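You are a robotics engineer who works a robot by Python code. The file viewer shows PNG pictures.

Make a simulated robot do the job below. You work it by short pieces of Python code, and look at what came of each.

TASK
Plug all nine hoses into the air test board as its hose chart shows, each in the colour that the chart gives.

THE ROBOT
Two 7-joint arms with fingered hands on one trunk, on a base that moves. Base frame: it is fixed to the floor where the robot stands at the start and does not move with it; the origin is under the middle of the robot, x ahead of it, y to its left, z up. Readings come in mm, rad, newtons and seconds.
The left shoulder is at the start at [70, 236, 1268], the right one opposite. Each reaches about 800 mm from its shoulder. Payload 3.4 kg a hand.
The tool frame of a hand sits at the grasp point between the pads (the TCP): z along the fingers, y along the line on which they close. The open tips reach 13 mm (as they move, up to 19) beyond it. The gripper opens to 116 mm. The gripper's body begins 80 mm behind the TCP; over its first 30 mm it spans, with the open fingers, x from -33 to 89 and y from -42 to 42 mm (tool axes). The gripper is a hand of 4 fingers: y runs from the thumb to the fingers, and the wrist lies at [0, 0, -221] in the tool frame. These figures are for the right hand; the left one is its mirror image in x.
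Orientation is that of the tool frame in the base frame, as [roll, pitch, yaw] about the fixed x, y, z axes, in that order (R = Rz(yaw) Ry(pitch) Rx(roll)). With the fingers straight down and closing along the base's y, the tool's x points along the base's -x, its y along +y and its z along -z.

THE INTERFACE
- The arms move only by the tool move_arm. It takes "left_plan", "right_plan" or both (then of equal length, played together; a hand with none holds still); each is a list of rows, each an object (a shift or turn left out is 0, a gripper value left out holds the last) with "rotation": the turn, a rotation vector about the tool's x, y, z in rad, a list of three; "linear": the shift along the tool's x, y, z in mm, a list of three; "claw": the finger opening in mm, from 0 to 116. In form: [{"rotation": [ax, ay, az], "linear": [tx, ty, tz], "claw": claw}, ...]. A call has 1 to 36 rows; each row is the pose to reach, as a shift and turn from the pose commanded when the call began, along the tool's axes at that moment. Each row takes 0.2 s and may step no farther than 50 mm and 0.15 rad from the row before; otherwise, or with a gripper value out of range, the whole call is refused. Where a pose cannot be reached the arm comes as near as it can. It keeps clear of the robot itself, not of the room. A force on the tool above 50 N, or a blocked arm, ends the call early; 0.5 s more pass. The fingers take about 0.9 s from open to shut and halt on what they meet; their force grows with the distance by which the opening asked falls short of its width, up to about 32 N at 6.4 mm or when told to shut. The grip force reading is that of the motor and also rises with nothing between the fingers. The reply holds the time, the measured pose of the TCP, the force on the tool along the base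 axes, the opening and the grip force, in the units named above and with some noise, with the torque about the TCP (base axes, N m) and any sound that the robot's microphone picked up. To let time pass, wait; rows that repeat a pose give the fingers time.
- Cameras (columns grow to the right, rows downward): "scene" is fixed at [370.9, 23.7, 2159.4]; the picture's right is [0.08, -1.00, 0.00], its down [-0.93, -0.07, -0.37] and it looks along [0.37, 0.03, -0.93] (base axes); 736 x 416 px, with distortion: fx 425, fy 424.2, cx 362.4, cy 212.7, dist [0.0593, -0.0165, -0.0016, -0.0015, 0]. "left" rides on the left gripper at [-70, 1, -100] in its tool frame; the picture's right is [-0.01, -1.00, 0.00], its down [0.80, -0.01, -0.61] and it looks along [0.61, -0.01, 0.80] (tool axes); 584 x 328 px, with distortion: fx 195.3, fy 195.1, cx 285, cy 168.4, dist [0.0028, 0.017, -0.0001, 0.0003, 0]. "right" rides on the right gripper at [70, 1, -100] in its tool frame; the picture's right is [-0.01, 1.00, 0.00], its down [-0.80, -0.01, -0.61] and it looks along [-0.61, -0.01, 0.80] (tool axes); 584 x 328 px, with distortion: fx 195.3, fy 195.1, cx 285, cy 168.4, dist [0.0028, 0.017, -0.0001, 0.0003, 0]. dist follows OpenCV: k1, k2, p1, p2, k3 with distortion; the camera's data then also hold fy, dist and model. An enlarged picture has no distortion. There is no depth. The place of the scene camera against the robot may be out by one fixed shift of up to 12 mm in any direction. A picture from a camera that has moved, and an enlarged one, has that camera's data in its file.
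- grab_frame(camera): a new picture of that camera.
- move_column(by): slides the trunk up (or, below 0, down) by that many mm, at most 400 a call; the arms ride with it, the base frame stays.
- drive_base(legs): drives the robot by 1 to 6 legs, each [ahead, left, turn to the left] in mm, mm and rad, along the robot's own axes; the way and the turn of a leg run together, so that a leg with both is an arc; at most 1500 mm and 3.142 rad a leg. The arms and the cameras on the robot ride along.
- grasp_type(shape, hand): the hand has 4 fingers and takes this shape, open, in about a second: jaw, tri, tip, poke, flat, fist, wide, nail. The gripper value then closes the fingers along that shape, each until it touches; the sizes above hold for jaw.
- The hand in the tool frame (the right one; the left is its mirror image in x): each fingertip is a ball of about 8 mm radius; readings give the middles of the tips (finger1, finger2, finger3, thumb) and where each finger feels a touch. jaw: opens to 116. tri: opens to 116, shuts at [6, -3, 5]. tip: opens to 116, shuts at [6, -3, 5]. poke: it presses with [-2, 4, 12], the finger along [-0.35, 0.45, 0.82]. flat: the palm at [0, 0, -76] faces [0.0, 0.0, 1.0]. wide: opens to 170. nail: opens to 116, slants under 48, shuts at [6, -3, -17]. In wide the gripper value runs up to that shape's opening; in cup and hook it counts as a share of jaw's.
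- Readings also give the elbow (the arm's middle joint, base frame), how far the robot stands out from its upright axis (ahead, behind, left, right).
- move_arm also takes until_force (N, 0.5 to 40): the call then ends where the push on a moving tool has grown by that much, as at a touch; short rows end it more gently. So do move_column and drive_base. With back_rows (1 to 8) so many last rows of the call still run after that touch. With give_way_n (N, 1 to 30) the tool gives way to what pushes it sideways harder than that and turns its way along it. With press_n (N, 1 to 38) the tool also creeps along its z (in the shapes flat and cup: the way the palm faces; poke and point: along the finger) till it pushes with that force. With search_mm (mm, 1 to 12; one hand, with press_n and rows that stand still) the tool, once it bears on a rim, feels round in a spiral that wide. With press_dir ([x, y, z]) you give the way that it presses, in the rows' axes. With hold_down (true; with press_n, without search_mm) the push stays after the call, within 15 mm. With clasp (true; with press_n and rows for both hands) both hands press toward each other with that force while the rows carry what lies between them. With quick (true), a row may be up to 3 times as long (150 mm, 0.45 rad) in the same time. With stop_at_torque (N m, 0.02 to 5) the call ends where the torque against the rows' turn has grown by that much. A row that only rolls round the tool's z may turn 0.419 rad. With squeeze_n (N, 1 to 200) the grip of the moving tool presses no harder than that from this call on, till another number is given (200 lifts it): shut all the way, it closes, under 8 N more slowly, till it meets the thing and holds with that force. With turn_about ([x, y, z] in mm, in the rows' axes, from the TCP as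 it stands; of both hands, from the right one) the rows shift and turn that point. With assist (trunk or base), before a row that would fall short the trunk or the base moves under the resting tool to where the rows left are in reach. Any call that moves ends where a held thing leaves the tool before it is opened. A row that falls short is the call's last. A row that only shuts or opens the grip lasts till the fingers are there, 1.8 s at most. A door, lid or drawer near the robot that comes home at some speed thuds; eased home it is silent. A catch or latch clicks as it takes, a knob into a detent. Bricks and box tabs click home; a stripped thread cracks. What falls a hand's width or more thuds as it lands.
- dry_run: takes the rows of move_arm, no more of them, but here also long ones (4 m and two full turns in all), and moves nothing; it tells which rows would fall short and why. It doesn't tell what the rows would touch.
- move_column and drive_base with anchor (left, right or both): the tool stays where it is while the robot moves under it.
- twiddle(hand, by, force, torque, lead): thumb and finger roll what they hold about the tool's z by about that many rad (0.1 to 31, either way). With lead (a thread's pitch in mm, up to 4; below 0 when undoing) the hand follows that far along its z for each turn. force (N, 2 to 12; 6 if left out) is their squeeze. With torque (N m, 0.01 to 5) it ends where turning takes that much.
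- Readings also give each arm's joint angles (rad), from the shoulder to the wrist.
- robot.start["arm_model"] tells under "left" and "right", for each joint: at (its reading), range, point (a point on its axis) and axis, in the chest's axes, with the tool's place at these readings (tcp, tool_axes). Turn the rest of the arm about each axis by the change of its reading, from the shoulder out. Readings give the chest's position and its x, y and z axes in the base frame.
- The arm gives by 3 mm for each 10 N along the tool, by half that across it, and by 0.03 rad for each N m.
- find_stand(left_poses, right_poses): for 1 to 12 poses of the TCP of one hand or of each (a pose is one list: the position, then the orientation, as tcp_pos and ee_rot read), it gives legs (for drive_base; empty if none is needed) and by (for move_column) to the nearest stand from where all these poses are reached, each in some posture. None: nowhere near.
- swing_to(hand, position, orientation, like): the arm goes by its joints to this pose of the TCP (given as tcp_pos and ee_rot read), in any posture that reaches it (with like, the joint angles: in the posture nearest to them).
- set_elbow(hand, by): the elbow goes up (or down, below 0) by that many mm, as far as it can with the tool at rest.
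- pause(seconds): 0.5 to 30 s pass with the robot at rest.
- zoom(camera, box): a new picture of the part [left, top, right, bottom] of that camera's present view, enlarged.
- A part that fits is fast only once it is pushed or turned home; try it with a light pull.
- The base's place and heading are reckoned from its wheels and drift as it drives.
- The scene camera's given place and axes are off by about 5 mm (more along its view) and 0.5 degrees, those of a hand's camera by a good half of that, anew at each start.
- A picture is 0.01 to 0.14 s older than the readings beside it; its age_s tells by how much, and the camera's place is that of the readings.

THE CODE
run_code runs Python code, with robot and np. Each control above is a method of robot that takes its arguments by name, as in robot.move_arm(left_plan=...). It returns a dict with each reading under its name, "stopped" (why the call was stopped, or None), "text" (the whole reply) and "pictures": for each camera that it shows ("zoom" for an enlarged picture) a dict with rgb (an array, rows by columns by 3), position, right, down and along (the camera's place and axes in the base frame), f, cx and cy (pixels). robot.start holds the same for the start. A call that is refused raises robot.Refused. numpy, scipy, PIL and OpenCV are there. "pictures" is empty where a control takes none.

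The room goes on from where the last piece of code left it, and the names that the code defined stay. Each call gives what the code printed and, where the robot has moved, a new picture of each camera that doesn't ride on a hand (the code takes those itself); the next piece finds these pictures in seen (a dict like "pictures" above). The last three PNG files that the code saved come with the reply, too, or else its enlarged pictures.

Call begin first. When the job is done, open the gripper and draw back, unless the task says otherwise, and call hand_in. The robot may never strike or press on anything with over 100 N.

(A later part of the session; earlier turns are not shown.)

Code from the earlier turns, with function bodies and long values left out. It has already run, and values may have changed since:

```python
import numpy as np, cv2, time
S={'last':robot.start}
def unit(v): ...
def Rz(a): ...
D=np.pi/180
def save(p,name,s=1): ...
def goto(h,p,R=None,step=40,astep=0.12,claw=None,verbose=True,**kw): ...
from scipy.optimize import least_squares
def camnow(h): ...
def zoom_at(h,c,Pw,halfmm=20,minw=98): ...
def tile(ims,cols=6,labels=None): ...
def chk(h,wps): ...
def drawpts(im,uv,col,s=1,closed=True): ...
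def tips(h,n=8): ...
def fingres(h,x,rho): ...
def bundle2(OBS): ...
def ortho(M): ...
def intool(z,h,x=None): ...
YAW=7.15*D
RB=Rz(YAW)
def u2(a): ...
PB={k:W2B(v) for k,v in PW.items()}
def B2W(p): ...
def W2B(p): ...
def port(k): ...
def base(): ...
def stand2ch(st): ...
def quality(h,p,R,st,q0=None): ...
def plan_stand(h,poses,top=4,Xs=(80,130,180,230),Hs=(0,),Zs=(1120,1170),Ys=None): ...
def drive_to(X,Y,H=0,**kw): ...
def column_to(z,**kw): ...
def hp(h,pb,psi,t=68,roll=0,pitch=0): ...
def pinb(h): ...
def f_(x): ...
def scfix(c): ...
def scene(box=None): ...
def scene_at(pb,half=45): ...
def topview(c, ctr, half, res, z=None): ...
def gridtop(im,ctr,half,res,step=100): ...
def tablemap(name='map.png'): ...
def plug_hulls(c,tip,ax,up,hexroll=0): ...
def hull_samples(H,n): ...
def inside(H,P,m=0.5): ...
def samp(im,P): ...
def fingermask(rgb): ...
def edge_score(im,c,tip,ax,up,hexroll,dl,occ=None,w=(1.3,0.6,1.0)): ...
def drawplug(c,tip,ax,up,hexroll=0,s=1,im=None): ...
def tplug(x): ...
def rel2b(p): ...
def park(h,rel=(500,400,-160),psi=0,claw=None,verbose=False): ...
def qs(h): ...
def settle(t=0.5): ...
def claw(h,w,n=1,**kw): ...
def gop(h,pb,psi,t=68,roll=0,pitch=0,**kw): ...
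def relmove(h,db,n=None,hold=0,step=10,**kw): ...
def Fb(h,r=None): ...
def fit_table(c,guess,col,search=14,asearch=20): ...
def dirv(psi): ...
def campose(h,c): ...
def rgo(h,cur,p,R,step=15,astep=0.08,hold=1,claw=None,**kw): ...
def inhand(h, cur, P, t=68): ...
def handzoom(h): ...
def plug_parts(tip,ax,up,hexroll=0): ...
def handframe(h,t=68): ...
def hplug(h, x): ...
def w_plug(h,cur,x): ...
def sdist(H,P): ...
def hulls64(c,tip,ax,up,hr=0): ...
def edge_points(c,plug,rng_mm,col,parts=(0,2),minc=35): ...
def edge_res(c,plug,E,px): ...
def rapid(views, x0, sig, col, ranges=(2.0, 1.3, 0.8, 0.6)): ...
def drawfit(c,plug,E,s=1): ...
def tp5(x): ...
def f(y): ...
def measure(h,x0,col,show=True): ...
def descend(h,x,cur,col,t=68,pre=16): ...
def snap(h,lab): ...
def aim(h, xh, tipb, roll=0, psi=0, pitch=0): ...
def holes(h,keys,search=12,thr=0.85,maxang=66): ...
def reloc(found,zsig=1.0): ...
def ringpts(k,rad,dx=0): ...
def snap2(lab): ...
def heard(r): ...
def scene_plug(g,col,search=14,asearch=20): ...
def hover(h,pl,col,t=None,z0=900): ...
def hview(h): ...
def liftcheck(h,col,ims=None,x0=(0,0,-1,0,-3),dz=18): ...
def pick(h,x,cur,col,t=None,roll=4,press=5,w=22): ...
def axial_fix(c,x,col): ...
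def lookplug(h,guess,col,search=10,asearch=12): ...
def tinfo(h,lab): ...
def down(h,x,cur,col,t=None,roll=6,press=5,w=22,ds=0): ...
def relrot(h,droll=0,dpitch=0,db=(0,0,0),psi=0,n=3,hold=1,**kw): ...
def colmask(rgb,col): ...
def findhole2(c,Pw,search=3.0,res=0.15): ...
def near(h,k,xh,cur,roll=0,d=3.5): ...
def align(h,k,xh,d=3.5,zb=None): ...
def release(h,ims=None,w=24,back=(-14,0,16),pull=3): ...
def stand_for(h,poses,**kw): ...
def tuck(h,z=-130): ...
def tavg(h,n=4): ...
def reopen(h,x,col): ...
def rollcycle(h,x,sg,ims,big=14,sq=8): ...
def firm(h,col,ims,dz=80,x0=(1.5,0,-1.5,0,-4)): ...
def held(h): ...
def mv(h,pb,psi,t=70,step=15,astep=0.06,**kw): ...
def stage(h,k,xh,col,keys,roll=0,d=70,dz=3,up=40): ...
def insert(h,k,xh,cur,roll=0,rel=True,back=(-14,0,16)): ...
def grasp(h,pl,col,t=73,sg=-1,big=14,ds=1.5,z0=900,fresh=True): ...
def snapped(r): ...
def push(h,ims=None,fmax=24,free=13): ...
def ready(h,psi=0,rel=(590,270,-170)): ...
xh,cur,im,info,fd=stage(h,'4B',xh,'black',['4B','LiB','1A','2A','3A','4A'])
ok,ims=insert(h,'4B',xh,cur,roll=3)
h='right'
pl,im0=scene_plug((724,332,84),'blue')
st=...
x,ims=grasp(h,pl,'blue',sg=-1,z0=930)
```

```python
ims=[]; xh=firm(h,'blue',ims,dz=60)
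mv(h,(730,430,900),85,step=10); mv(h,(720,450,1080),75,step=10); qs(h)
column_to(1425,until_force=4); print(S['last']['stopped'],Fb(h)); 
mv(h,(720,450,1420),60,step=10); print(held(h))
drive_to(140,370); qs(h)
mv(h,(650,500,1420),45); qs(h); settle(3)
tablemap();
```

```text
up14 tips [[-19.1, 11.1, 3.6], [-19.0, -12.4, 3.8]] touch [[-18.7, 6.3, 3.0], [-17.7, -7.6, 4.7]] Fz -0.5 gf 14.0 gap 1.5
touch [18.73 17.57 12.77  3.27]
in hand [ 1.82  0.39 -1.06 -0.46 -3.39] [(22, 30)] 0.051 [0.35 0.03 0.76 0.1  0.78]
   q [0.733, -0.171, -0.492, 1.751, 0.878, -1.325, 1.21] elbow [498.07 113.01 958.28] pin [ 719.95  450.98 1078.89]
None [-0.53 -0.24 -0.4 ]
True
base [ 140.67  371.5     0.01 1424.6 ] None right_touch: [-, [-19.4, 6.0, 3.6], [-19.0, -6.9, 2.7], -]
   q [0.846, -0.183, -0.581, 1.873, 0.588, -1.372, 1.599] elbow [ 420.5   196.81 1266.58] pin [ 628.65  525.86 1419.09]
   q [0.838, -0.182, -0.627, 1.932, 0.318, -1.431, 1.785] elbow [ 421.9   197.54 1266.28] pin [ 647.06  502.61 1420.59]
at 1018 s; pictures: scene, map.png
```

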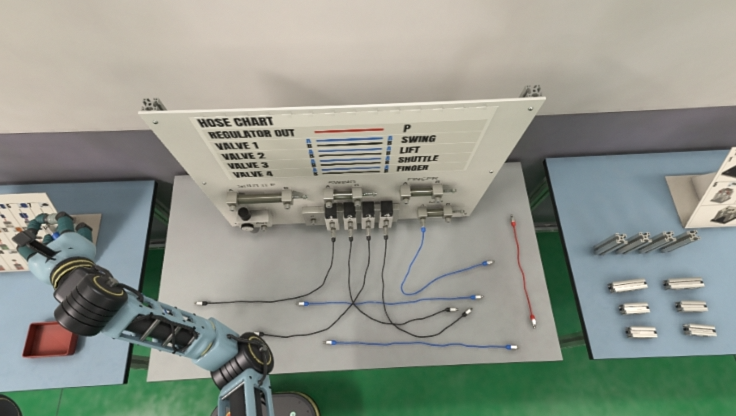

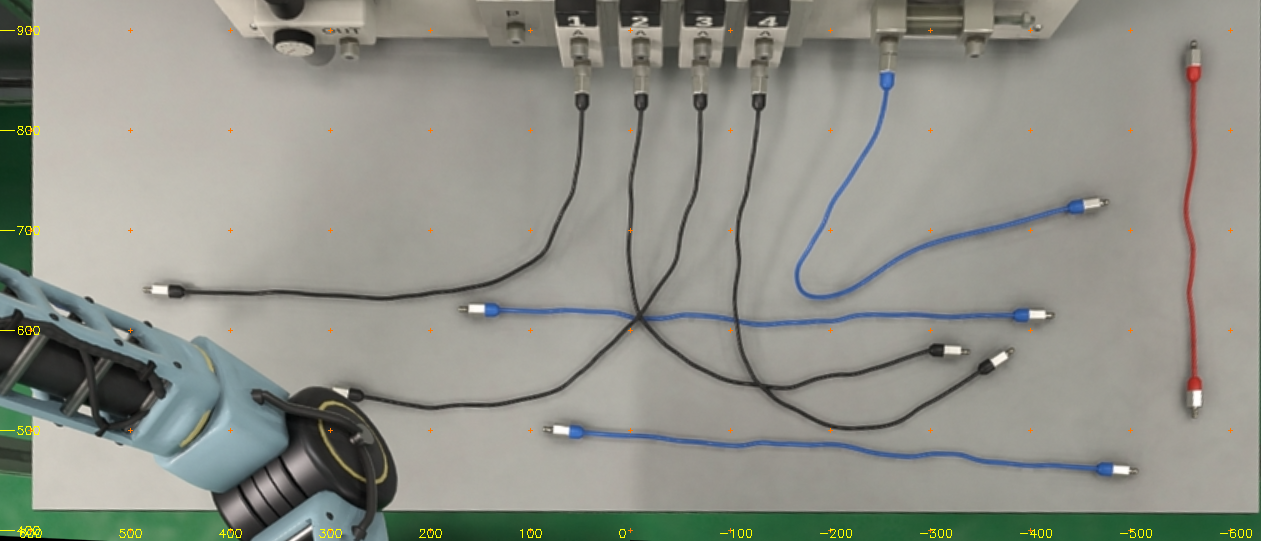

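```python
mv(h,(650,500,1322),45,step=8); settle(1)
mv(h,(655,420,1285),35,step=8)
for Y,Z in ((310,1340),(245,1255),(180,1175)):
    column_to(Z); drive_to(140,Y)
qs(h)
mv(h,(690,140,985),10,step=12)
xh,cur,im,info,fd=stage(h,'1A',xh,'blue',['P','1A','2A','3A','4A','OUT'])
save(tile([im],1),'a.png'); tablemap();
```

```text
base [ 135.59  307.74    0.13 1338.2 ] None right_touch: [-, [-19.1, 6.2, 2.4], [-19.0, -6.5, 3.0], -]
base [ 138.79  245.66    0.18 1257.8 ] None right_touch: [-, [-19.5, 6.6, 2.9], [-19.1, -7.2, 2.9], -]
base [ 141.83  176.74    0.18 1176.1 ] None right_touch: [-, [-18.8, 5.7, 3.4], [-18.9, -6.9, 2.1], -]
   q [0.408, 0.112, -0.661, 2.149, 0.131, -1.178, 1.829] elbow [342.19 -72.33 932.78] pin [ 659.14  230.61 1033.49]
   q [0.115, 0.195, -0.443, 1.976, -0.408, -0.902, 2.203] elbow [269.58 -99.2  909.38] pin [731.18  45.51 916.35]
reloc ['P', '1A', '2A', '3A', '4A', 'OUT'] [-1.73  4.13  0.42] rms 1.01 org [-6.16 17.86  0.54]
in hand [ 1.41  0.25  0.06 -0.81  5.06] [(26, 33)] 0.038 [0.25 0.03 0.58 0.11 0.84]
at 1049 s; pictures: scene, a.png, map.png
```

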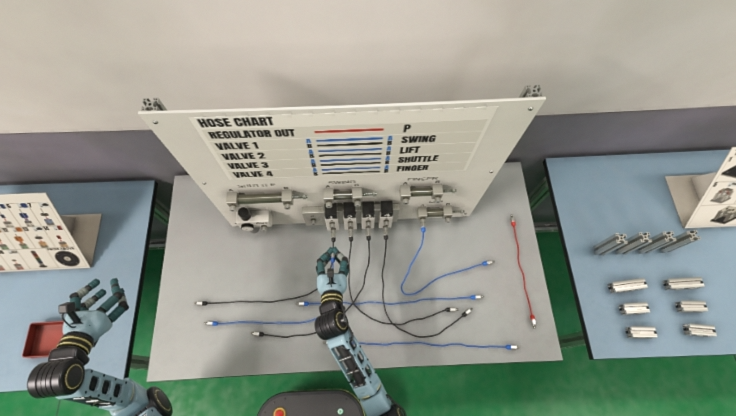

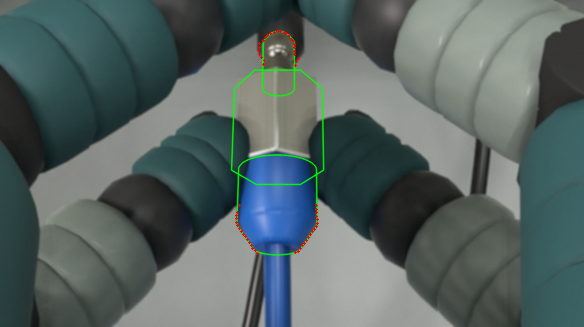

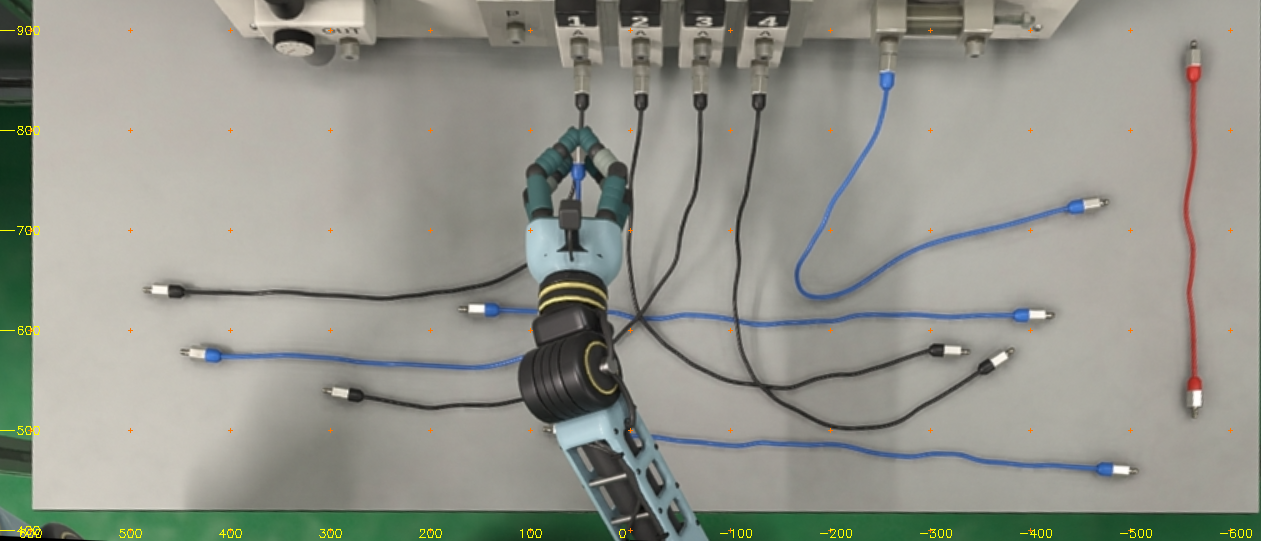

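```python
def reloc(found,zsig=1.0):
    global RB,YAW
    if not found: print('reloc: nothing seen'); return
    ctr=np.mean([port(k) for k in found],0)
    def f(d):
        out=[]
        for k,(z,Q,s) in found.items():
            o=z['position']; v=unit(Q-o); w=ctr+Rz(d[3]*D)@(port(k)-ctr)+RB@d[:3]-o; out+=list((w-v*(w@v))/0.25)
        return np.r_[out,d[0]/12,d[1]/12,(d[2]+S['org'][2])/zsig,d[3]/0.7]
    s=least_squares(f,np.zeros(4),loss='soft_l1',f_scale=2); d=s.x
    S['org']=ctr+Rz(d[3]*D)@(S['org']-ctr)+RB@d[:3]; YAW=YAW+d[3]*D; RB=Rz(YAW)
    print('reloc',list(found),d,'rms %.2f'%(np.sqrt(np.mean(s.fun[:-4]**2))*0.25),'org',S['org'],'yaw %.2f'%(YAW/D))
reloc(fd)
r=relmove(h,[0,30,0],step=6,hold=2)
xh,im,info=measure(h,xh,'blue')
r=relmove(h,[0,-30,0],step=6,hold=2); settle()
fd,ims,labs=holes(h,['P','1A','2A','3A'],search=6); reloc(fd); cur=campose(h,fd['1A'][0])
ok,ims=insert(h,'1A',xh,cur,roll=0)
if ok:
    r=relmove(h,[-50,0,60],step=15,until_force=4); print(r['stopped'])
    park(h,(500,400,-130)); tablemap();
save(tile([im[:,140:444]]+ims,5),'a.png')
```

```text
reloc ['P', '1A', '2A', '3A', '4A', 'OUT'] [ 0.65 -0.84 -0.42  1.08] rms 0.27 org [-2.68  1.6   0.11] yaw 8.23
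in hand [ 1.51  0.33 -0.42 -0.45  3.63] [(22, 32)] 0.026 [0.27 0.03 0.59 0.1  0.82]
reloc ['P', '1A', '2A', '3A'] [ 0.18 -0.58  1.89  0.04] rms 0.12 org [-2.31  0.47  2.  ] yaw 8.27
hole score 0.54 offset [-0.    0.15  0.  ]  by readings [-4.46 -0.59 -3.26]
in [7.3  0.86 0.6 ] [-1.14  1.18 -0.4 ] True []
  push [10.56  0.48  0.5 ] [-7.37  0.77  0.3 ] [None, [-19.1, 6.5, 3.4], [-18.8, -6.8, 3.3], None] []
  push [12.25  0.93 -0.48] [-11.86   0.41  -1.2 ] [None, [-18.8, 5.6, 2.8], [-18.3, -6.9, 3.3], None] []
  push [16.75  1.29  0.02] [-9.67  1.61 -1.6 ] [None, [-19.7, 5.9, 3.2], [-19.8, -7.6, 3.0], None] ['heard: snap']
snap
pull test F [5.41 1.74 0.3 ] moved [-0.28  0.03 -0.1 ] []
back [-0.03 -0.2   0.1 ] None []
None
at 1079 s; pictures: scene, map.png, a.png
```

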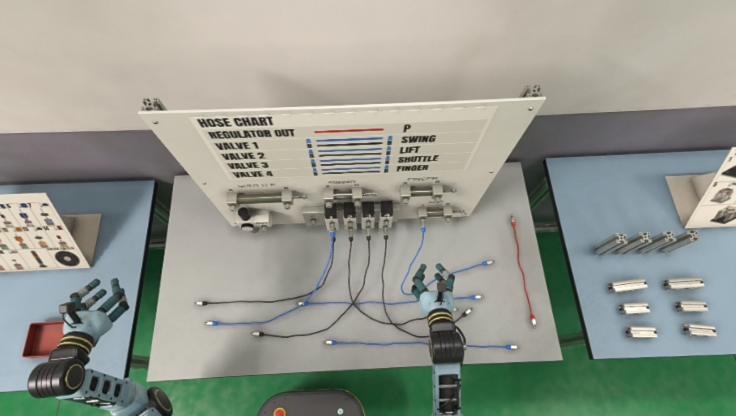

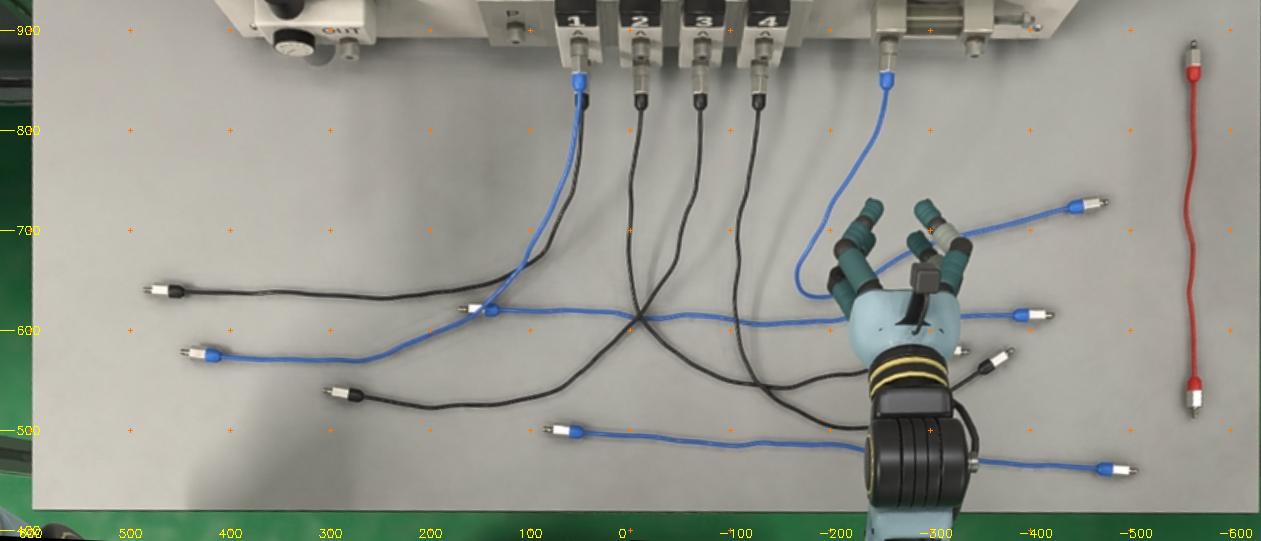

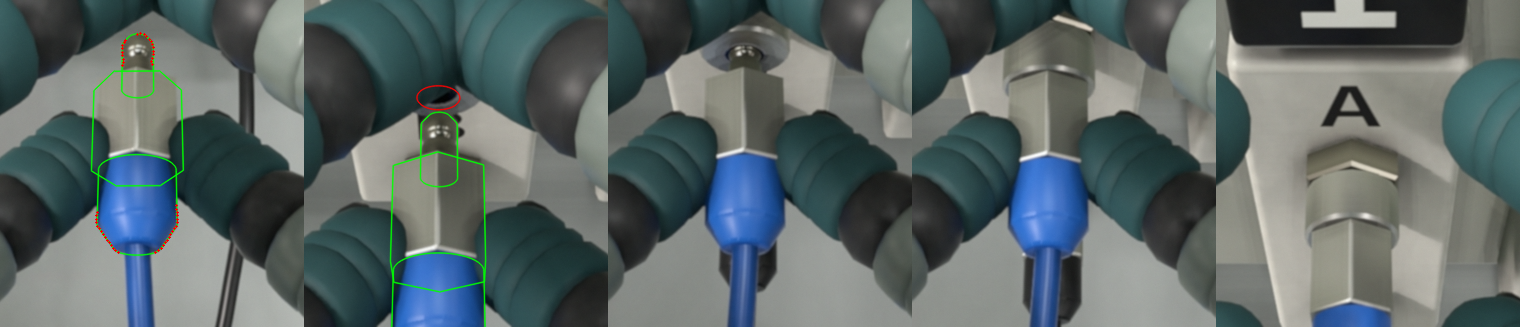

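```python
S['org'][2]=0.3
h='left'
pl,im0=scene_plug((725,-458,-82),'blue')
st=stand_for(h,[hp(h,(pl[0],pl[1],788),pl[2],73),hp(h,(pl[0],pl[1],940),pl[2],73)],Xs=(180,220),Ys=(-500,-450,-400),Zs=(1170,))
tuck('right',-50); park('left',(520,330,-120))
drive_to(st[0],st[1]); column_to(st[3])
mv(h,(730,-330,1010),-45,step=30,astep=0.1)
x,ims=grasp(h,pl,'blue',sg=-1,z0=950)
save(tile(ims,4),'a.png')
```

```text
scene plug [ 724.83 -456.84  -81.44] 0.54
stand [ 220 -450    0 1170] score 0.60
base [ 219.17 -460.2     0.55 1175.9 ] None 
   q [0.253, 0.058, -0.079, 1.403, 1.33, -1.391, 0.141] elbow [ 383.29 -212.75  915.6 ] pin [ 722.83 -434.83  828.53]
look [ 722.89 -464.51  -80.99] 0.4
look2 [ 722.8  -465.09  -80.87] 0.5
down z=788.4 tips [[19.4, 17.2, 5.2], [19.2, -17.6, 4.5]] touch [[24.2, 17.9, 13.4], None] Fz 5.3 gf 0.1 gap 18.7
sq tips [[19.0, 13.7, 3.9], [19.8, -13.7, 3.8]] touch [[19.9, 9.8, 6.0], [20.5, -7.8, 3.9]] Fz 4.0 gf 7.9 gap 5.7
up tips [[19.1, 11.1, 3.4], [19.2, -12.0, 2.3]] touch [[18.9, 5.4, 3.8], [20.3, -8.8, 3.7]] Fz -0.6 gf 8.2 gap 5.3
tilt tips [[19.1, 11.1, 3.4], [19.2, -12.0, 2.3]] touch [[19.2, 5.6, 3.9], [20.4, -9.2, 3.5]] Fz 0.6 gf 8.4 gap 5.3
set tips [[19.1, 11.1, 3.4], [19.2, -12.0, 2.3]] touch [[18.3, 5.5, 4.0], [18.8, -9.6, 2.8]] Fz 3.4 gf 7.8 gap 5.3
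0 tips [[19.1, 11.1, 3.4], [19.2, -12.0, 2.3]] touch [[17.7, 4.5, 3.3], [20.3, -10.4, 5.1]] Fz 4.6 gf 7.8 gap 5.3
1 tips [[19.2, 11.7, 3.1], [19.2, -12.0, 2.3]] touch [[18.5, 4.8, 3.6], [20.4, -9.7, 6.4]] Fz 8.3 gf 8.3 gap 5.3
2 tips [[19.2, 10.7, 4.0], [19.2, -12.0, 2.3]] touch [[18.8, 5.9, 2.8], [21.2, -10.2, 7.5]] Fz 10.5 gf 7.9 gap 5.3
at 1113 s; pictures: scene, a.png
```

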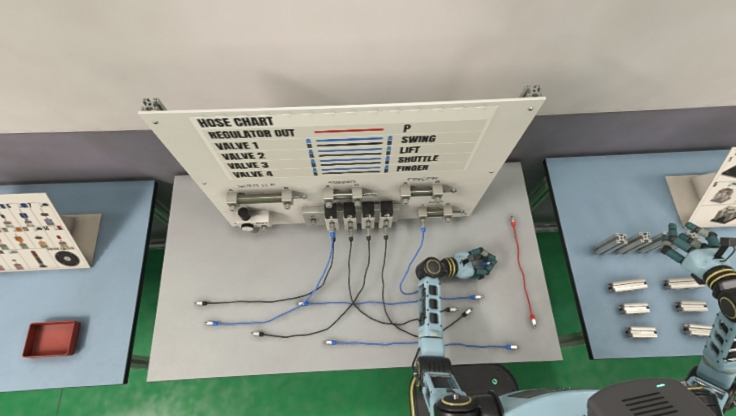

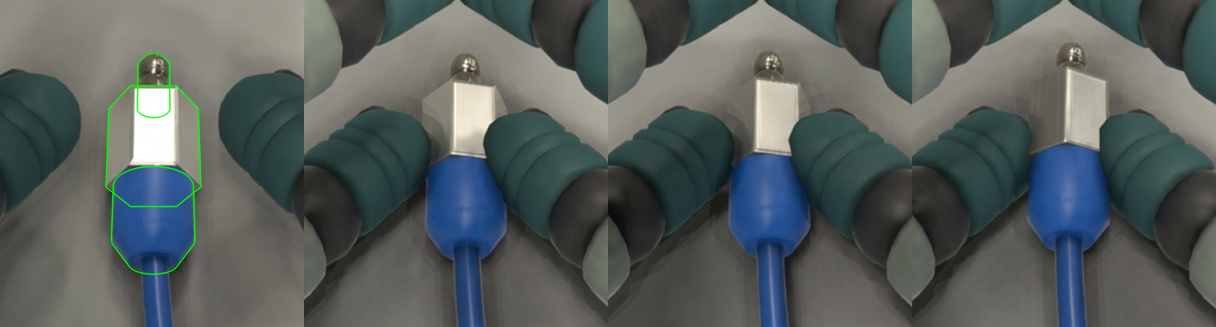

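```python
ims=[]; xh=firm(h,'blue',ims,dz=90)
mv(h,(730,-400,1020),-45,step=12); mv(h,(760,-380,1040),-10,step=12); qs(h)
drive_to(140,-230); print(held(h))
mv(h,(700,-30,1000),0,step=12); qs(h); settle(1)
xh,im,info=measure(h,xh,'blue'); save(im,'a.png')
tablemap();
```

```text
up14 tips [[18.4, 11.1, 3.2], [19.6, -11.1, 3.0]] touch [[17.4, 5.8, 2.8], [18.8, -8.6, 2.5]] Fz -0.1 gf 14.7 gap 5.8
touch [17.8  19.07 14.    3.15]
in hand [ 0.71 -1.4  -1.25  0.02 -2.78] [(21, 19)] 0.039 [0.48 0.03 1.   0.13 1.  ]
   q [0.164, -0.141, -0.394, 2.278, -0.248, -1.262, 1.663] elbow [ 358.88 -272.86  912.7 ] pin [ 761.8  -379.02 1039.81]
base [ 140.4  -227.75    0.84 1175.2 ] None left_touch: [-, [18.0, 4.0, 3.1], [19.4, -8.8, 2.7], -]
True
   q [0.073, -0.03, -0.131, 2.267, -0.131, -1.124, 1.651] elbow [256.55  -4.44 906.1 ] pin [ 699.01  -29.17 1000.11]
in hand [ 0.33 -1.52 -0.63  0.13 -0.07] [(14, 30)] 0.018 [0.28 0.03 0.59 0.11 0.7 ]
at 1142 s; pictures: scene, a.png, map.png
```

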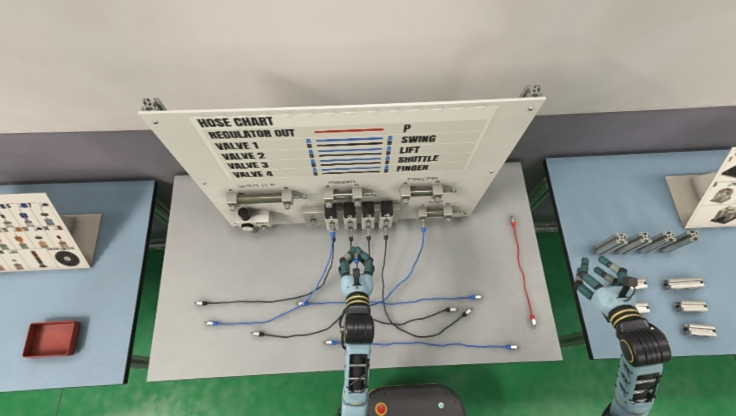

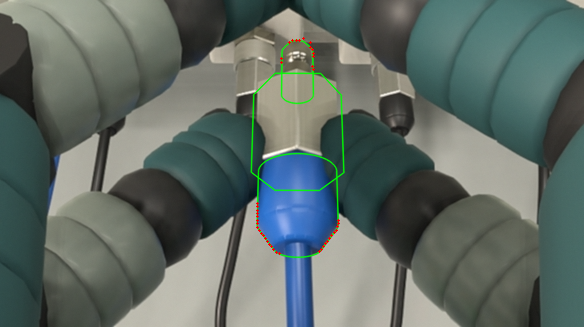

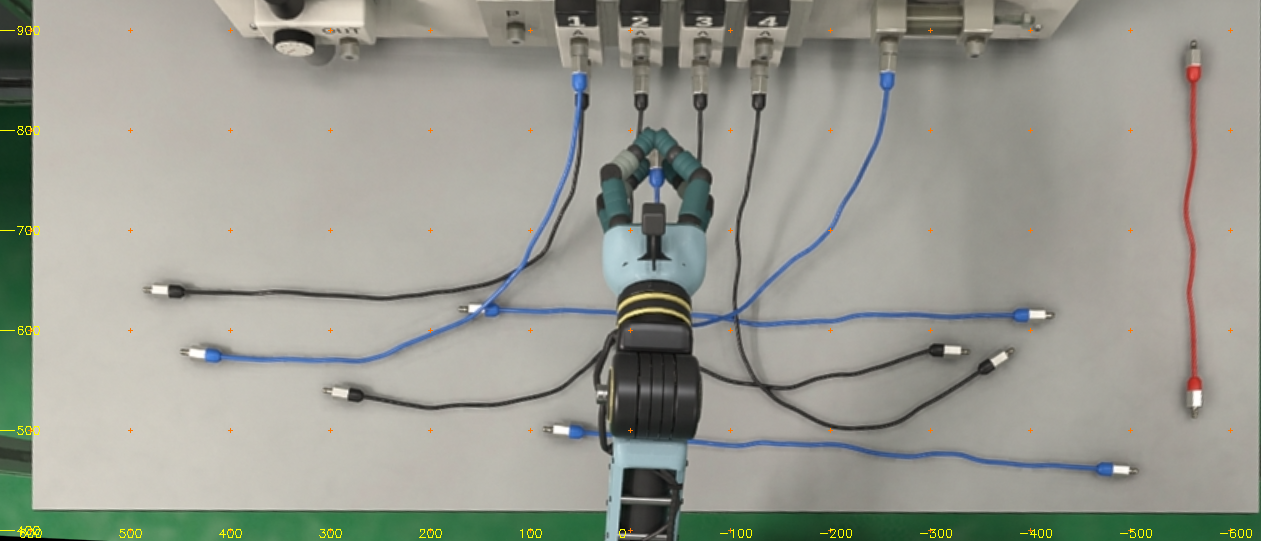

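```python
def stage(h,k,xh,col,keys,roll=0,d=70,dz=3,up=40,dy=0):
    wp=aim(h,xh,PB[k]+[-d-12,dy,up],roll)
    ok,txt=chk(h,[wp,aim(h,xh,PB[k]+[-d,dy,dz],roll),aim(h,xh,PB[k]+[-14,0,0],roll),aim(h,xh,PB[k]+[22,0,0],roll)])
    if not ok: raise Exception(txt)
    r=goto(h,*wp,step=15,astep=0.06,verbose=False)
    r=goto(h,*aim(h,xh,PB[k]+[-d,dy,dz],roll),step=8,verbose=False,until_force=5)
    if r['stopped']: raise Exception('stopped '+str(Fb(h)))
    settle(); qs(h)
    fd,ims,labs=holes(h,keys,search=16); reloc(fd)
    xh2,im,info=measure(h,xh,col)
    cur=campose(h,camnow(h))
    if fd: cur=campose(h,list(fd.values())[0][0])
    good=(k in fd) and info['n'][0][0]>=15 and info['n'][0][1]>=20 and info['med']<0.06 and abs(xh2[2]+1.2)<2.0
    print('good' if good else 'CHECK')
    return xh2,cur,im,good,fd
xh,cur,im,good,fd=stage(h,'2A',xh,'blue',['P','2A','3A','4A','LiB'],dy=-28)
ims=[]
if good:
    ok,ims=insert(h,'2A',xh,cur,roll=3)
    if ok:
        r=relmove(h,[-50,0,60],step=15,until_force=4); print(r['stopped'])
        park(h,(500,400,-130)); tablemap();
save(tile([im[:,140:444]]+ims,5),'a.png')
```

```text
q [0.054, -0.035, -0.134, 1.995, -0.154, -0.873, 1.689] elbow [251.53  -6.94 903.2 ] pin [734.91 -38.64 915.29]
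reloc ['P', '2A', '3A', '4A', 'LiB'] [-4.49 -4.46 -0.43  0.32] rms 0.22 org [-5.9  -9.25 -0.13] yaw 8.59
in hand [ 0.39 -1.42 -0.65  0.48  0.25] [(10, 30)] 0.013 [0.29 0.04 0.63 0.15 0.77]
CHECK
at 1153 s; pictures: scene, a.png
```

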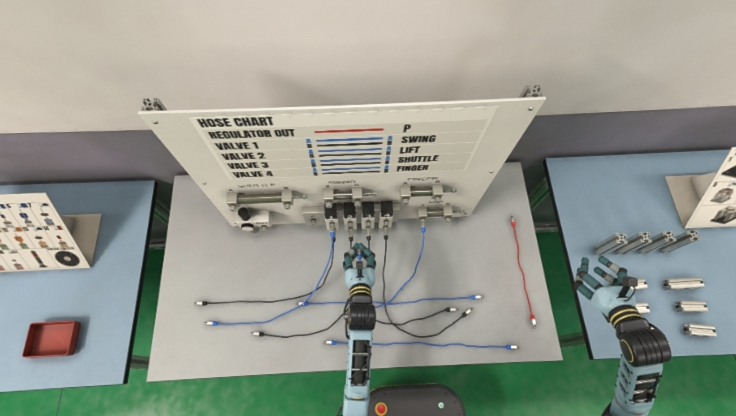

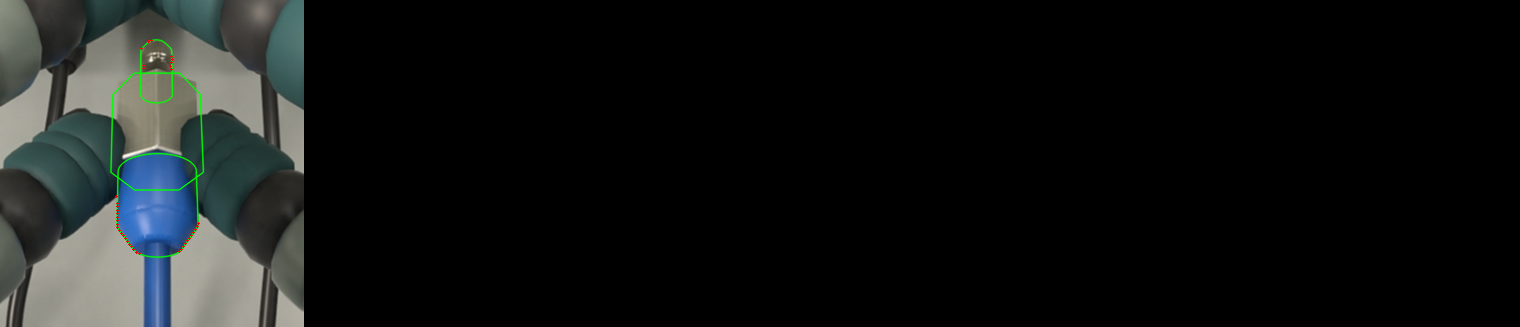

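```python
ok,ims=insert(h,'2A',xh,cur,roll=3)
if ok:
    r=relmove(h,[-50,0,60],step=15,until_force=4); print(r['stopped'])
    park(h,(500,400,-130)); tablemap();
save(tile(ims,4),'a.png')
```

```text
hole score 0.91 offset [-0.59  0.72 -0.42]  by readings [-4.4  -0.14 -0.44]
in [ 8.34  0.96 -1.5 ] [-1.33 -0.1   1.  ] True []
  push [10.14  0.98 -1.1 ] [-5.83 -0.43  0.  ] [None, [19.0, 5.4, 3.2], [19.5, -9.2, 2.8], None] []
  push [11.5   0.47  0.01] [-11.64  -1.38  -0.2 ] [None, [18.7, 4.3, 2.7], [19.0, -9.0, 2.8], None] []
  push [15.76  0.64 -1.6 ] [-10.2    0.12  -1.4 ] [None, [20.1, 4.9, 3.0], [18.9, -8.9, 2.9], None] ['heard: snap']
snap
pull test F [ 7.73 -1.07 -1.1 ] moved [-0.3   0.04 -0.  ] []
back [0.14 0.28 0.  ] None []
None
at 1183 s; pictures: scene, map.png, a.png
```

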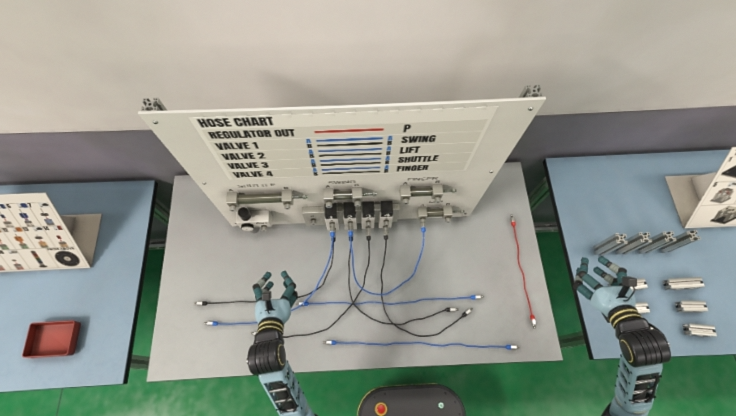

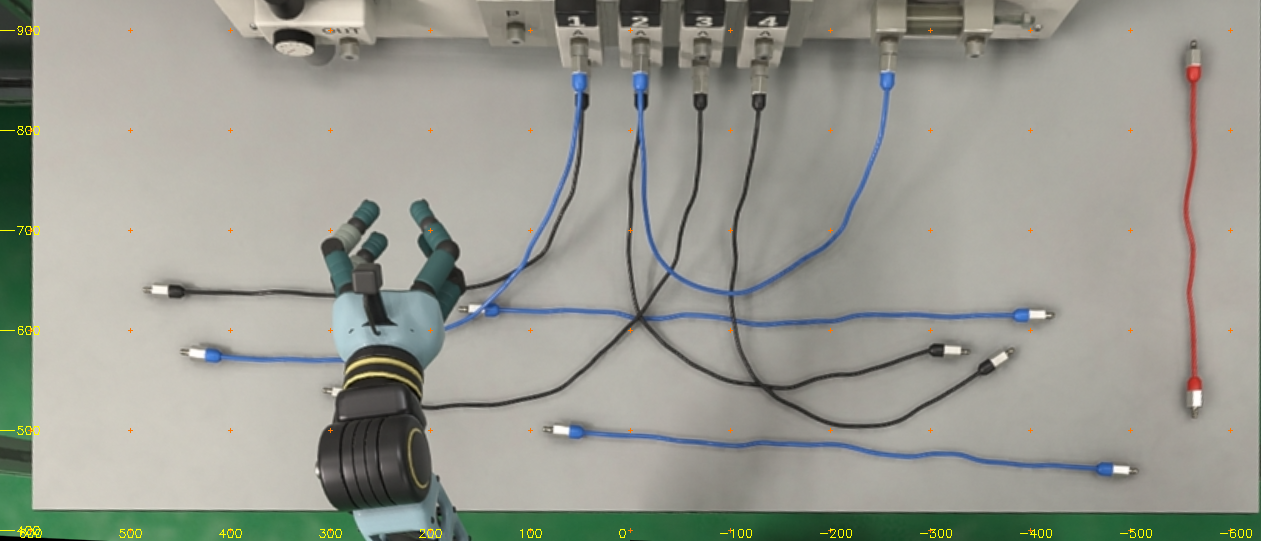

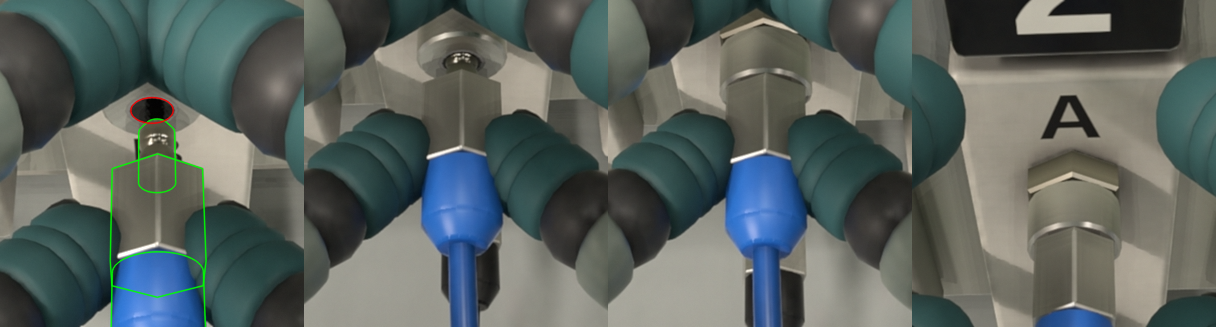

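```python
h='right'
pl,im0=scene_plug((867,-562,0),'red')
st=stand_for(h,[hp(h,(pl[0],pl[1],788),pl[2],73),hp(h,(pl[0]-22,pl[1],900),pl[2],73)],Xs=(200,230),Ys=(-350,-300,-250),Zs=(1150,))
tuck('left',-60)
drive_to(st[0],st[1]); column_to(st[3])
x,ims=grasp(h,pl,'red',sg=-1,z0=900)
save(tile(ims,4),'a.png')
```

```text
scene plug [ 867.69 -563.58    0.1 ] 0.62
stand [ 200 -350    0 1150] score 0.45
base [ 200.26 -355.26    0.46 1175.1 ] None 
   q [0.134, 0.183, -0.218, 1.658, -0.262, -0.525, 2.056] elbow [ 335.52 -631.37  886.43] pin [ 845.65 -563.5   828.45]
look [ 867.54 -564.58    0.06] 0.55
look2 [ 866.84 -563.49    0.22] 0.57
down z=788.2 tips [[-19.3, 16.9, 5.2], [-19.6, -15.4, 4.2]] touch [None, [-24.1, -18.0, 12.7]] Fz 3.7 gf 0.0 gap 16.8
sq tips [[-19.4, 13.2, 3.6], [-19.7, -14.5, 4.2]] touch [[-21.3, 7.9, 5.8], [-19.7, -10.5, 5.0]] Fz 3.9 gf 7.9 gap 2.1
up tips [[-19.3, 10.8, 3.9], [-19.2, -12.1, 3.7]] touch [[-20.3, 7.8, 4.7], [-20.1, -6.9, 4.5]] Fz 0.3 gf 7.9 gap 1.6
tilt tips [[-19.3, 10.8, 3.9], [-19.2, -12.1, 3.7]] touch [[-19.4, 7.6, 4.4], [-19.4, -6.9, 4.2]] Fz 0.2 gf 8.2 gap 1.6
set tips [[-19.3, 10.8, 3.9], [-19.2, -12.1, 3.7]] touch [[-19.7, 8.4, 3.3], [-18.7, -7.0, 3.5]] Fz 4.5 gf 8.0 gap 1.6
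0 tips [[-19.3, 10.8, 3.9], [-19.2, -12.1, 3.7]] touch [[-19.5, 7.9, 4.5], [-17.8, -6.6, 4.0]] Fz 4.0 gf 8.4 gap 1.3
1 tips [[-19.3, 10.8, 3.9], [-19.2, -12.1, 3.7]] touch [[-19.1, 7.8, 4.4], [-17.9, -6.0, 3.7]] Fz 4.5 gf 7.9 gap 1.7
2 tips [[-19.3, 10.8, 3.9], [-19.2, -12.1, 3.7]] touch [[-19.3, 7.8, 4.9], [-18.9, -7.2, 4.2]] Fz 7.3 gf 8.2 gap 1.7
at 1213 s; pictures: scene, a.png
```

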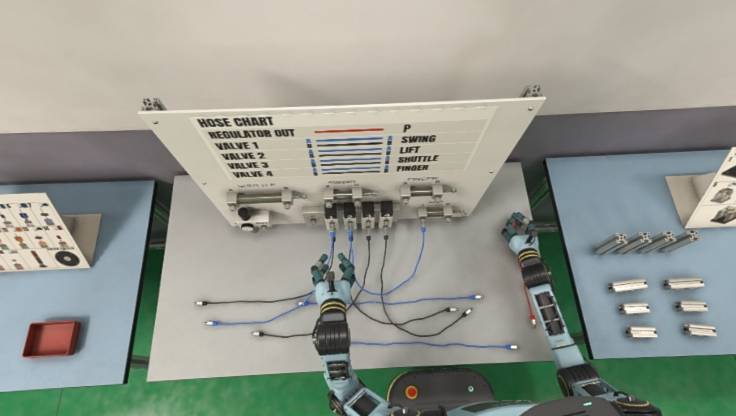

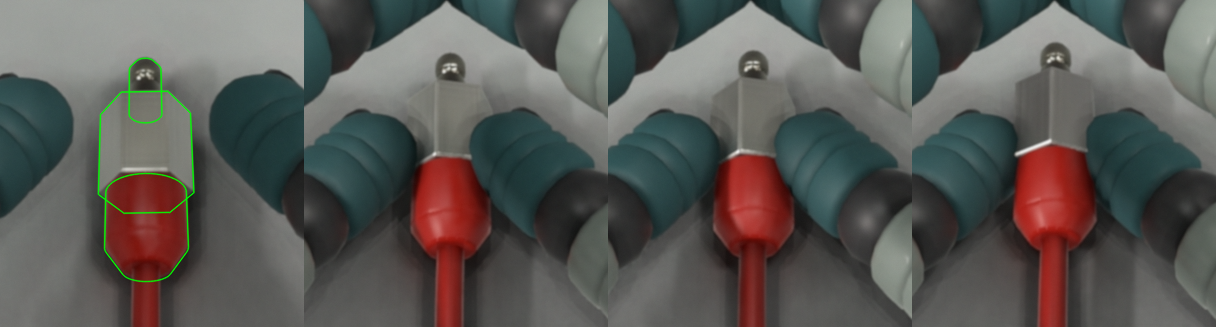

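```python
ims=[]; xh=firm(h,'red',ims,dz=80)
mv(h,(800,-560,1020),0,step=12); column_to(1400); mv(h,(790,-500,1290),20,step=12); print(held(h))
drive_to(140,-355); drive_to(140,400); qs(h)
mv(h,(770,420,1180),60,step=10); qs(h); settle(3)
save(tile(ims,2),'a.png'); tablemap();
```

```text
up14 tips [[-19.3, 10.8, 3.9], [-19.2, -12.1, 3.7]] touch [[-19.2, 8.1, 3.9], [-17.8, -5.7, 3.2]] Fz -1.5 gf 13.6 gap 2.3
touch [19.33 18.33 12.9   2.88]
in hand [ 1.24 -0.6  -1.07 -0.26 -3.48] [(22, 22)] 0.025 [0.64 0.05 1.35 0.13 1.29]
True
base [ 141.32 -350.4     0.52 1400.1 ] None right_touch: [-, [-18.7, 6.2, 2.8], [-18.0, -5.8, 3.1], -]
base [ 144.48  411.99    0.46 1399.  ] None right_touch: [-, [-18.8, 6.9, 2.7], [-18.2, -5.3, 2.5], -]
   q [0.412, 0.367, -0.216, 2.169, 0.412, -1.213, 1.742] elbow [ 346.17   86.9  1172.33] pin [ 732.41  264.39 1289.03]
   q [0.62, 0.241, -0.454, 1.463, 1.21, -0.918, 0.841] elbow [ 392.3   126.45 1196.23] pin [ 769.05  417.88 1181.64]
at 1253 s; pictures: scene, a.png, map.png
```

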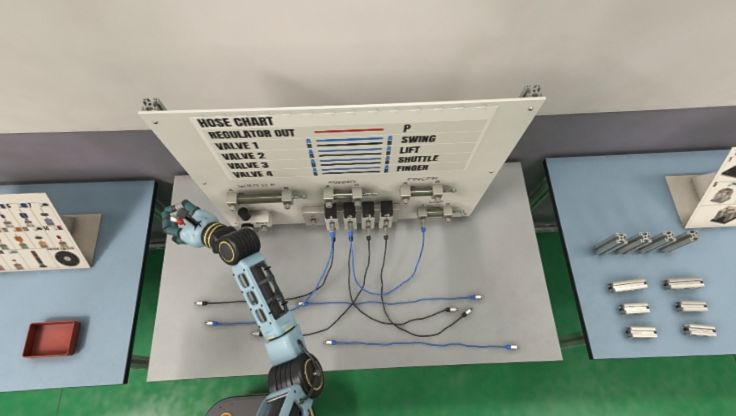

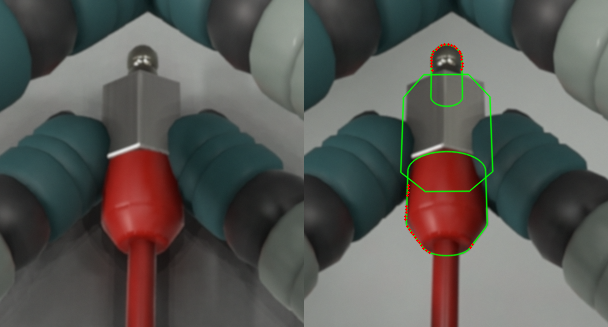

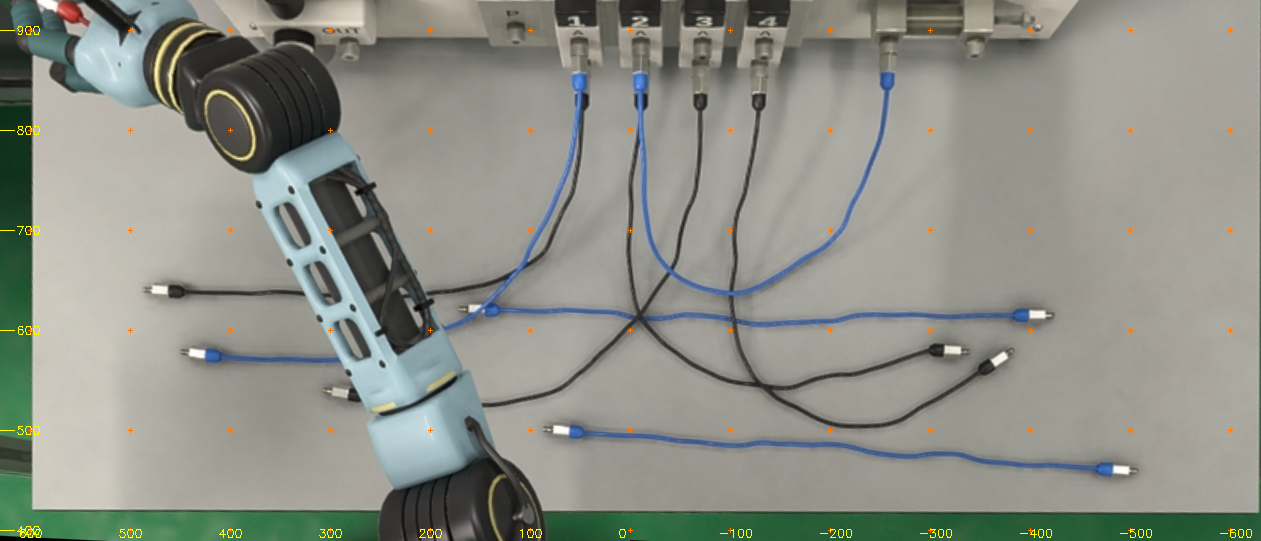

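```python
mv('left',(560,700,1300),-55,62,step=25,astep=0.1)
def lview(P=(730,300,850),half=170):
    c=camnow('left'); return zoom_at('left',c,B2W(P),halfmm=half)['rgb']
V=[lview()]
column_to(1325); settle(1); V.append(lview()); print(pinb(h))
mv(h,(745,360,1070),50,step=8); V.append(lview())
column_to(1250); mv(h,(715,270,985),35,step=8); V.append(lview()); qs(h)
save(tile(V,2),'a.png')
```

```text
[ 770.89  418.63 1106.93]
   q [0.082, 0.478, -0.202, 1.951, 0.874, -0.719, 1.206] elbow [ 261.21   57.46 1007.53] pin [714.49 269.38 985.34]
at 1268 s; pictures: scene, a.png
```

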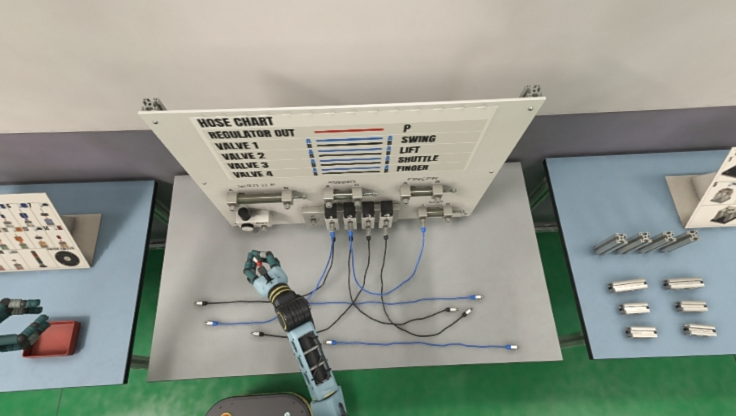

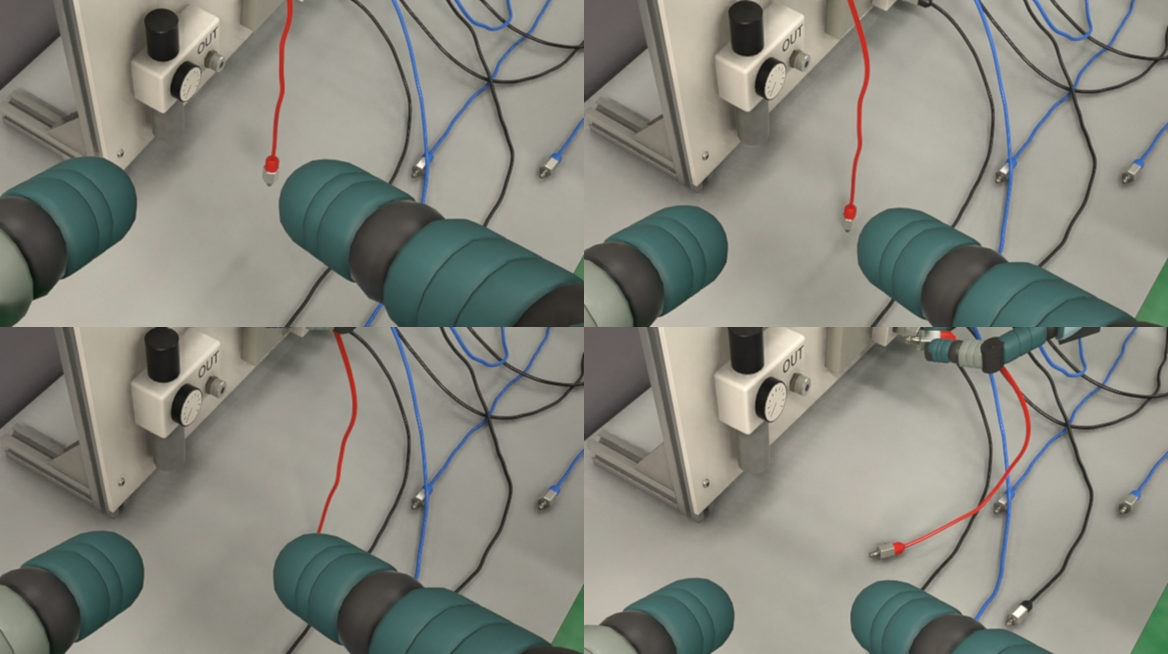

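```python
mv(h,(720,250,1000),25,step=8); column_to(1180); drive_to(160,320); 
xh,cur,im,good,fd=stage(h,'P',xh,'red',['P','OUT','3A','4A'],roll=-10,dy=18,up=25,d=75)
V=[lview(),im]; ims=[]
save(tile(V,2),'b.png')
if good:
    ok,ims=insert(h,'P',xh,cur,roll=-10)
    if ok:
        r=relmove(h,[-50,0,70],step=15,until_force=4); print(r['stopped'])
        park(h,(500,400,-130)); tablemap();
    save(tile(ims,4),'a.png')
```

```text
base [ 165.16  317.94    0.23 1178.3 ] None right_touch: [-, [-19.1, 6.6, 3.9], [-19.5, -5.9, 2.9], -]
   q [-0.047, -0.079, -0.117, 1.963, -0.3, -0.684, 1.602] elbow [246.7  108.   904.03] pin [751.63 123.63 893.57]
reloc ['OUT'] [ 4.24 18.82  0.29  0.  ] rms 0.01 org [-4.52  9.99  0.16] yaw 8.59
in hand [ 2.12 -0.47 -2.38 -0.52  4.2 ] [(25, 15)] 0.031 [1.08 0.11 2.12 0.3  2.23]
CHECK
at 1278 s; pictures: scene, b.png
```

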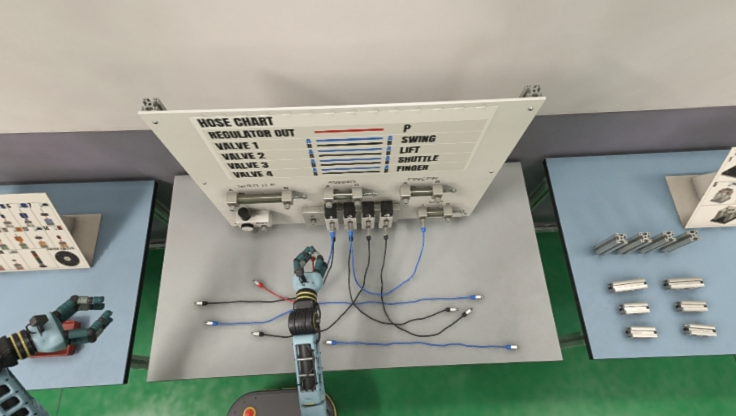

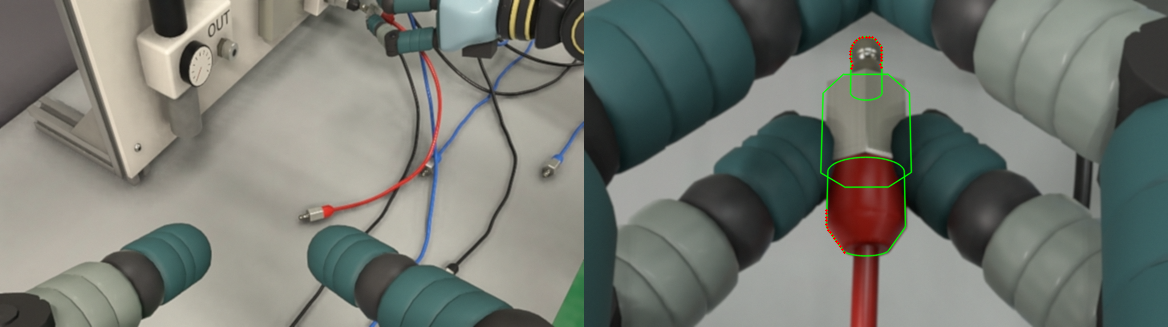

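```python
def colmask(rgb,col):
    a=np.asarray(rgb).astype(np.float32); R_,G_,B_=a[...,0],a[...,1],a[...,2]
    if col=='blue': return (B_-R_>38)&(B_-G_>18)
    if col=='red': return (R_-G_>25)&(R_-B_>25)
    return (a.max(2)<88)&(G_-R_<12)
xh,cur,im,good,fd=stage(h,'P',xh,'red',['P','OUT','3A','4A'],roll=-10,dy=10,up=8,d=75)
save(im,'b.png')
if good:
    ok,ims=insert(h,'P',xh,cur,roll=-10)
    if ok:
        r=relmove(h,[-50,0,70],step=15,until_force=4); print(r['stopped'])
        park(h,(500,400,-130)); tablemap();
    save(tile(ims,4),'a.png')
```

```text
q [0.051, -0.119, -0.133, 1.944, -0.312, -0.901, 1.574] elbow [269.1  100.83 909.24] pin [752.56 113.86 895.06]
reloc ['P', 'OUT', '3A', '4A'] [-0.58 -0.65 -0.88  0.24] rms 0.30 org [-4.3   5.87 -0.72] yaw 8.83
in hand [ 1.24 -0.57 -0.72 -0.29  3.11] [(25, 42)] 0.027 [0.21 0.02 0.48 0.08 0.64]
good
hole score 0.94 offset [-0.23  0.65 -0.26]  by readings [-3.47  0.79  0.62]
in [ 7.37  0.25 -0.29] [-1.57  0.34 -1.5 ] True []
  push [10.09  0.04 -0.47] [-7.34  0.94 -1.  ] [None, [-18.9, 7.6, 3.6], [-19.4, -7.2, 3.5], None] []
  push [11.13 -0.03 -0.76] [-12.22   0.18  -2.  ] [None, [-17.9, 6.0, 3.2], [-18.4, -5.7, 2.2], None] []
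  push [10.92  0.48 -1.94] [-16.68  -0.55  -3.3 ] [None, [-19.3, 6.7, 3.0], [-19.4, -5.6, 3.6], None] []
  push [14.17  0.04  0.45] [-18.77   0.99  -1.5 ] [None, [-19.2, 7.2, 3.4], [-19.0, -5.2, 3.2], None] []
  push [15.92  0.9  -0.55] [-19.44  -0.72  -1.6 ] [None, [-19.0, 8.0, 3.1], [-19.5, -5.6, 3.1], None] []
  push [18.1   0.96  1.04] [-21.96  -0.64  -2.3 ] [None, [-19.1, 7.8, 2.8], [-19.6, -5.4, 2.7], None] []
NO SNAP
at 1296 s; pictures: scene, b.png, a.png
```

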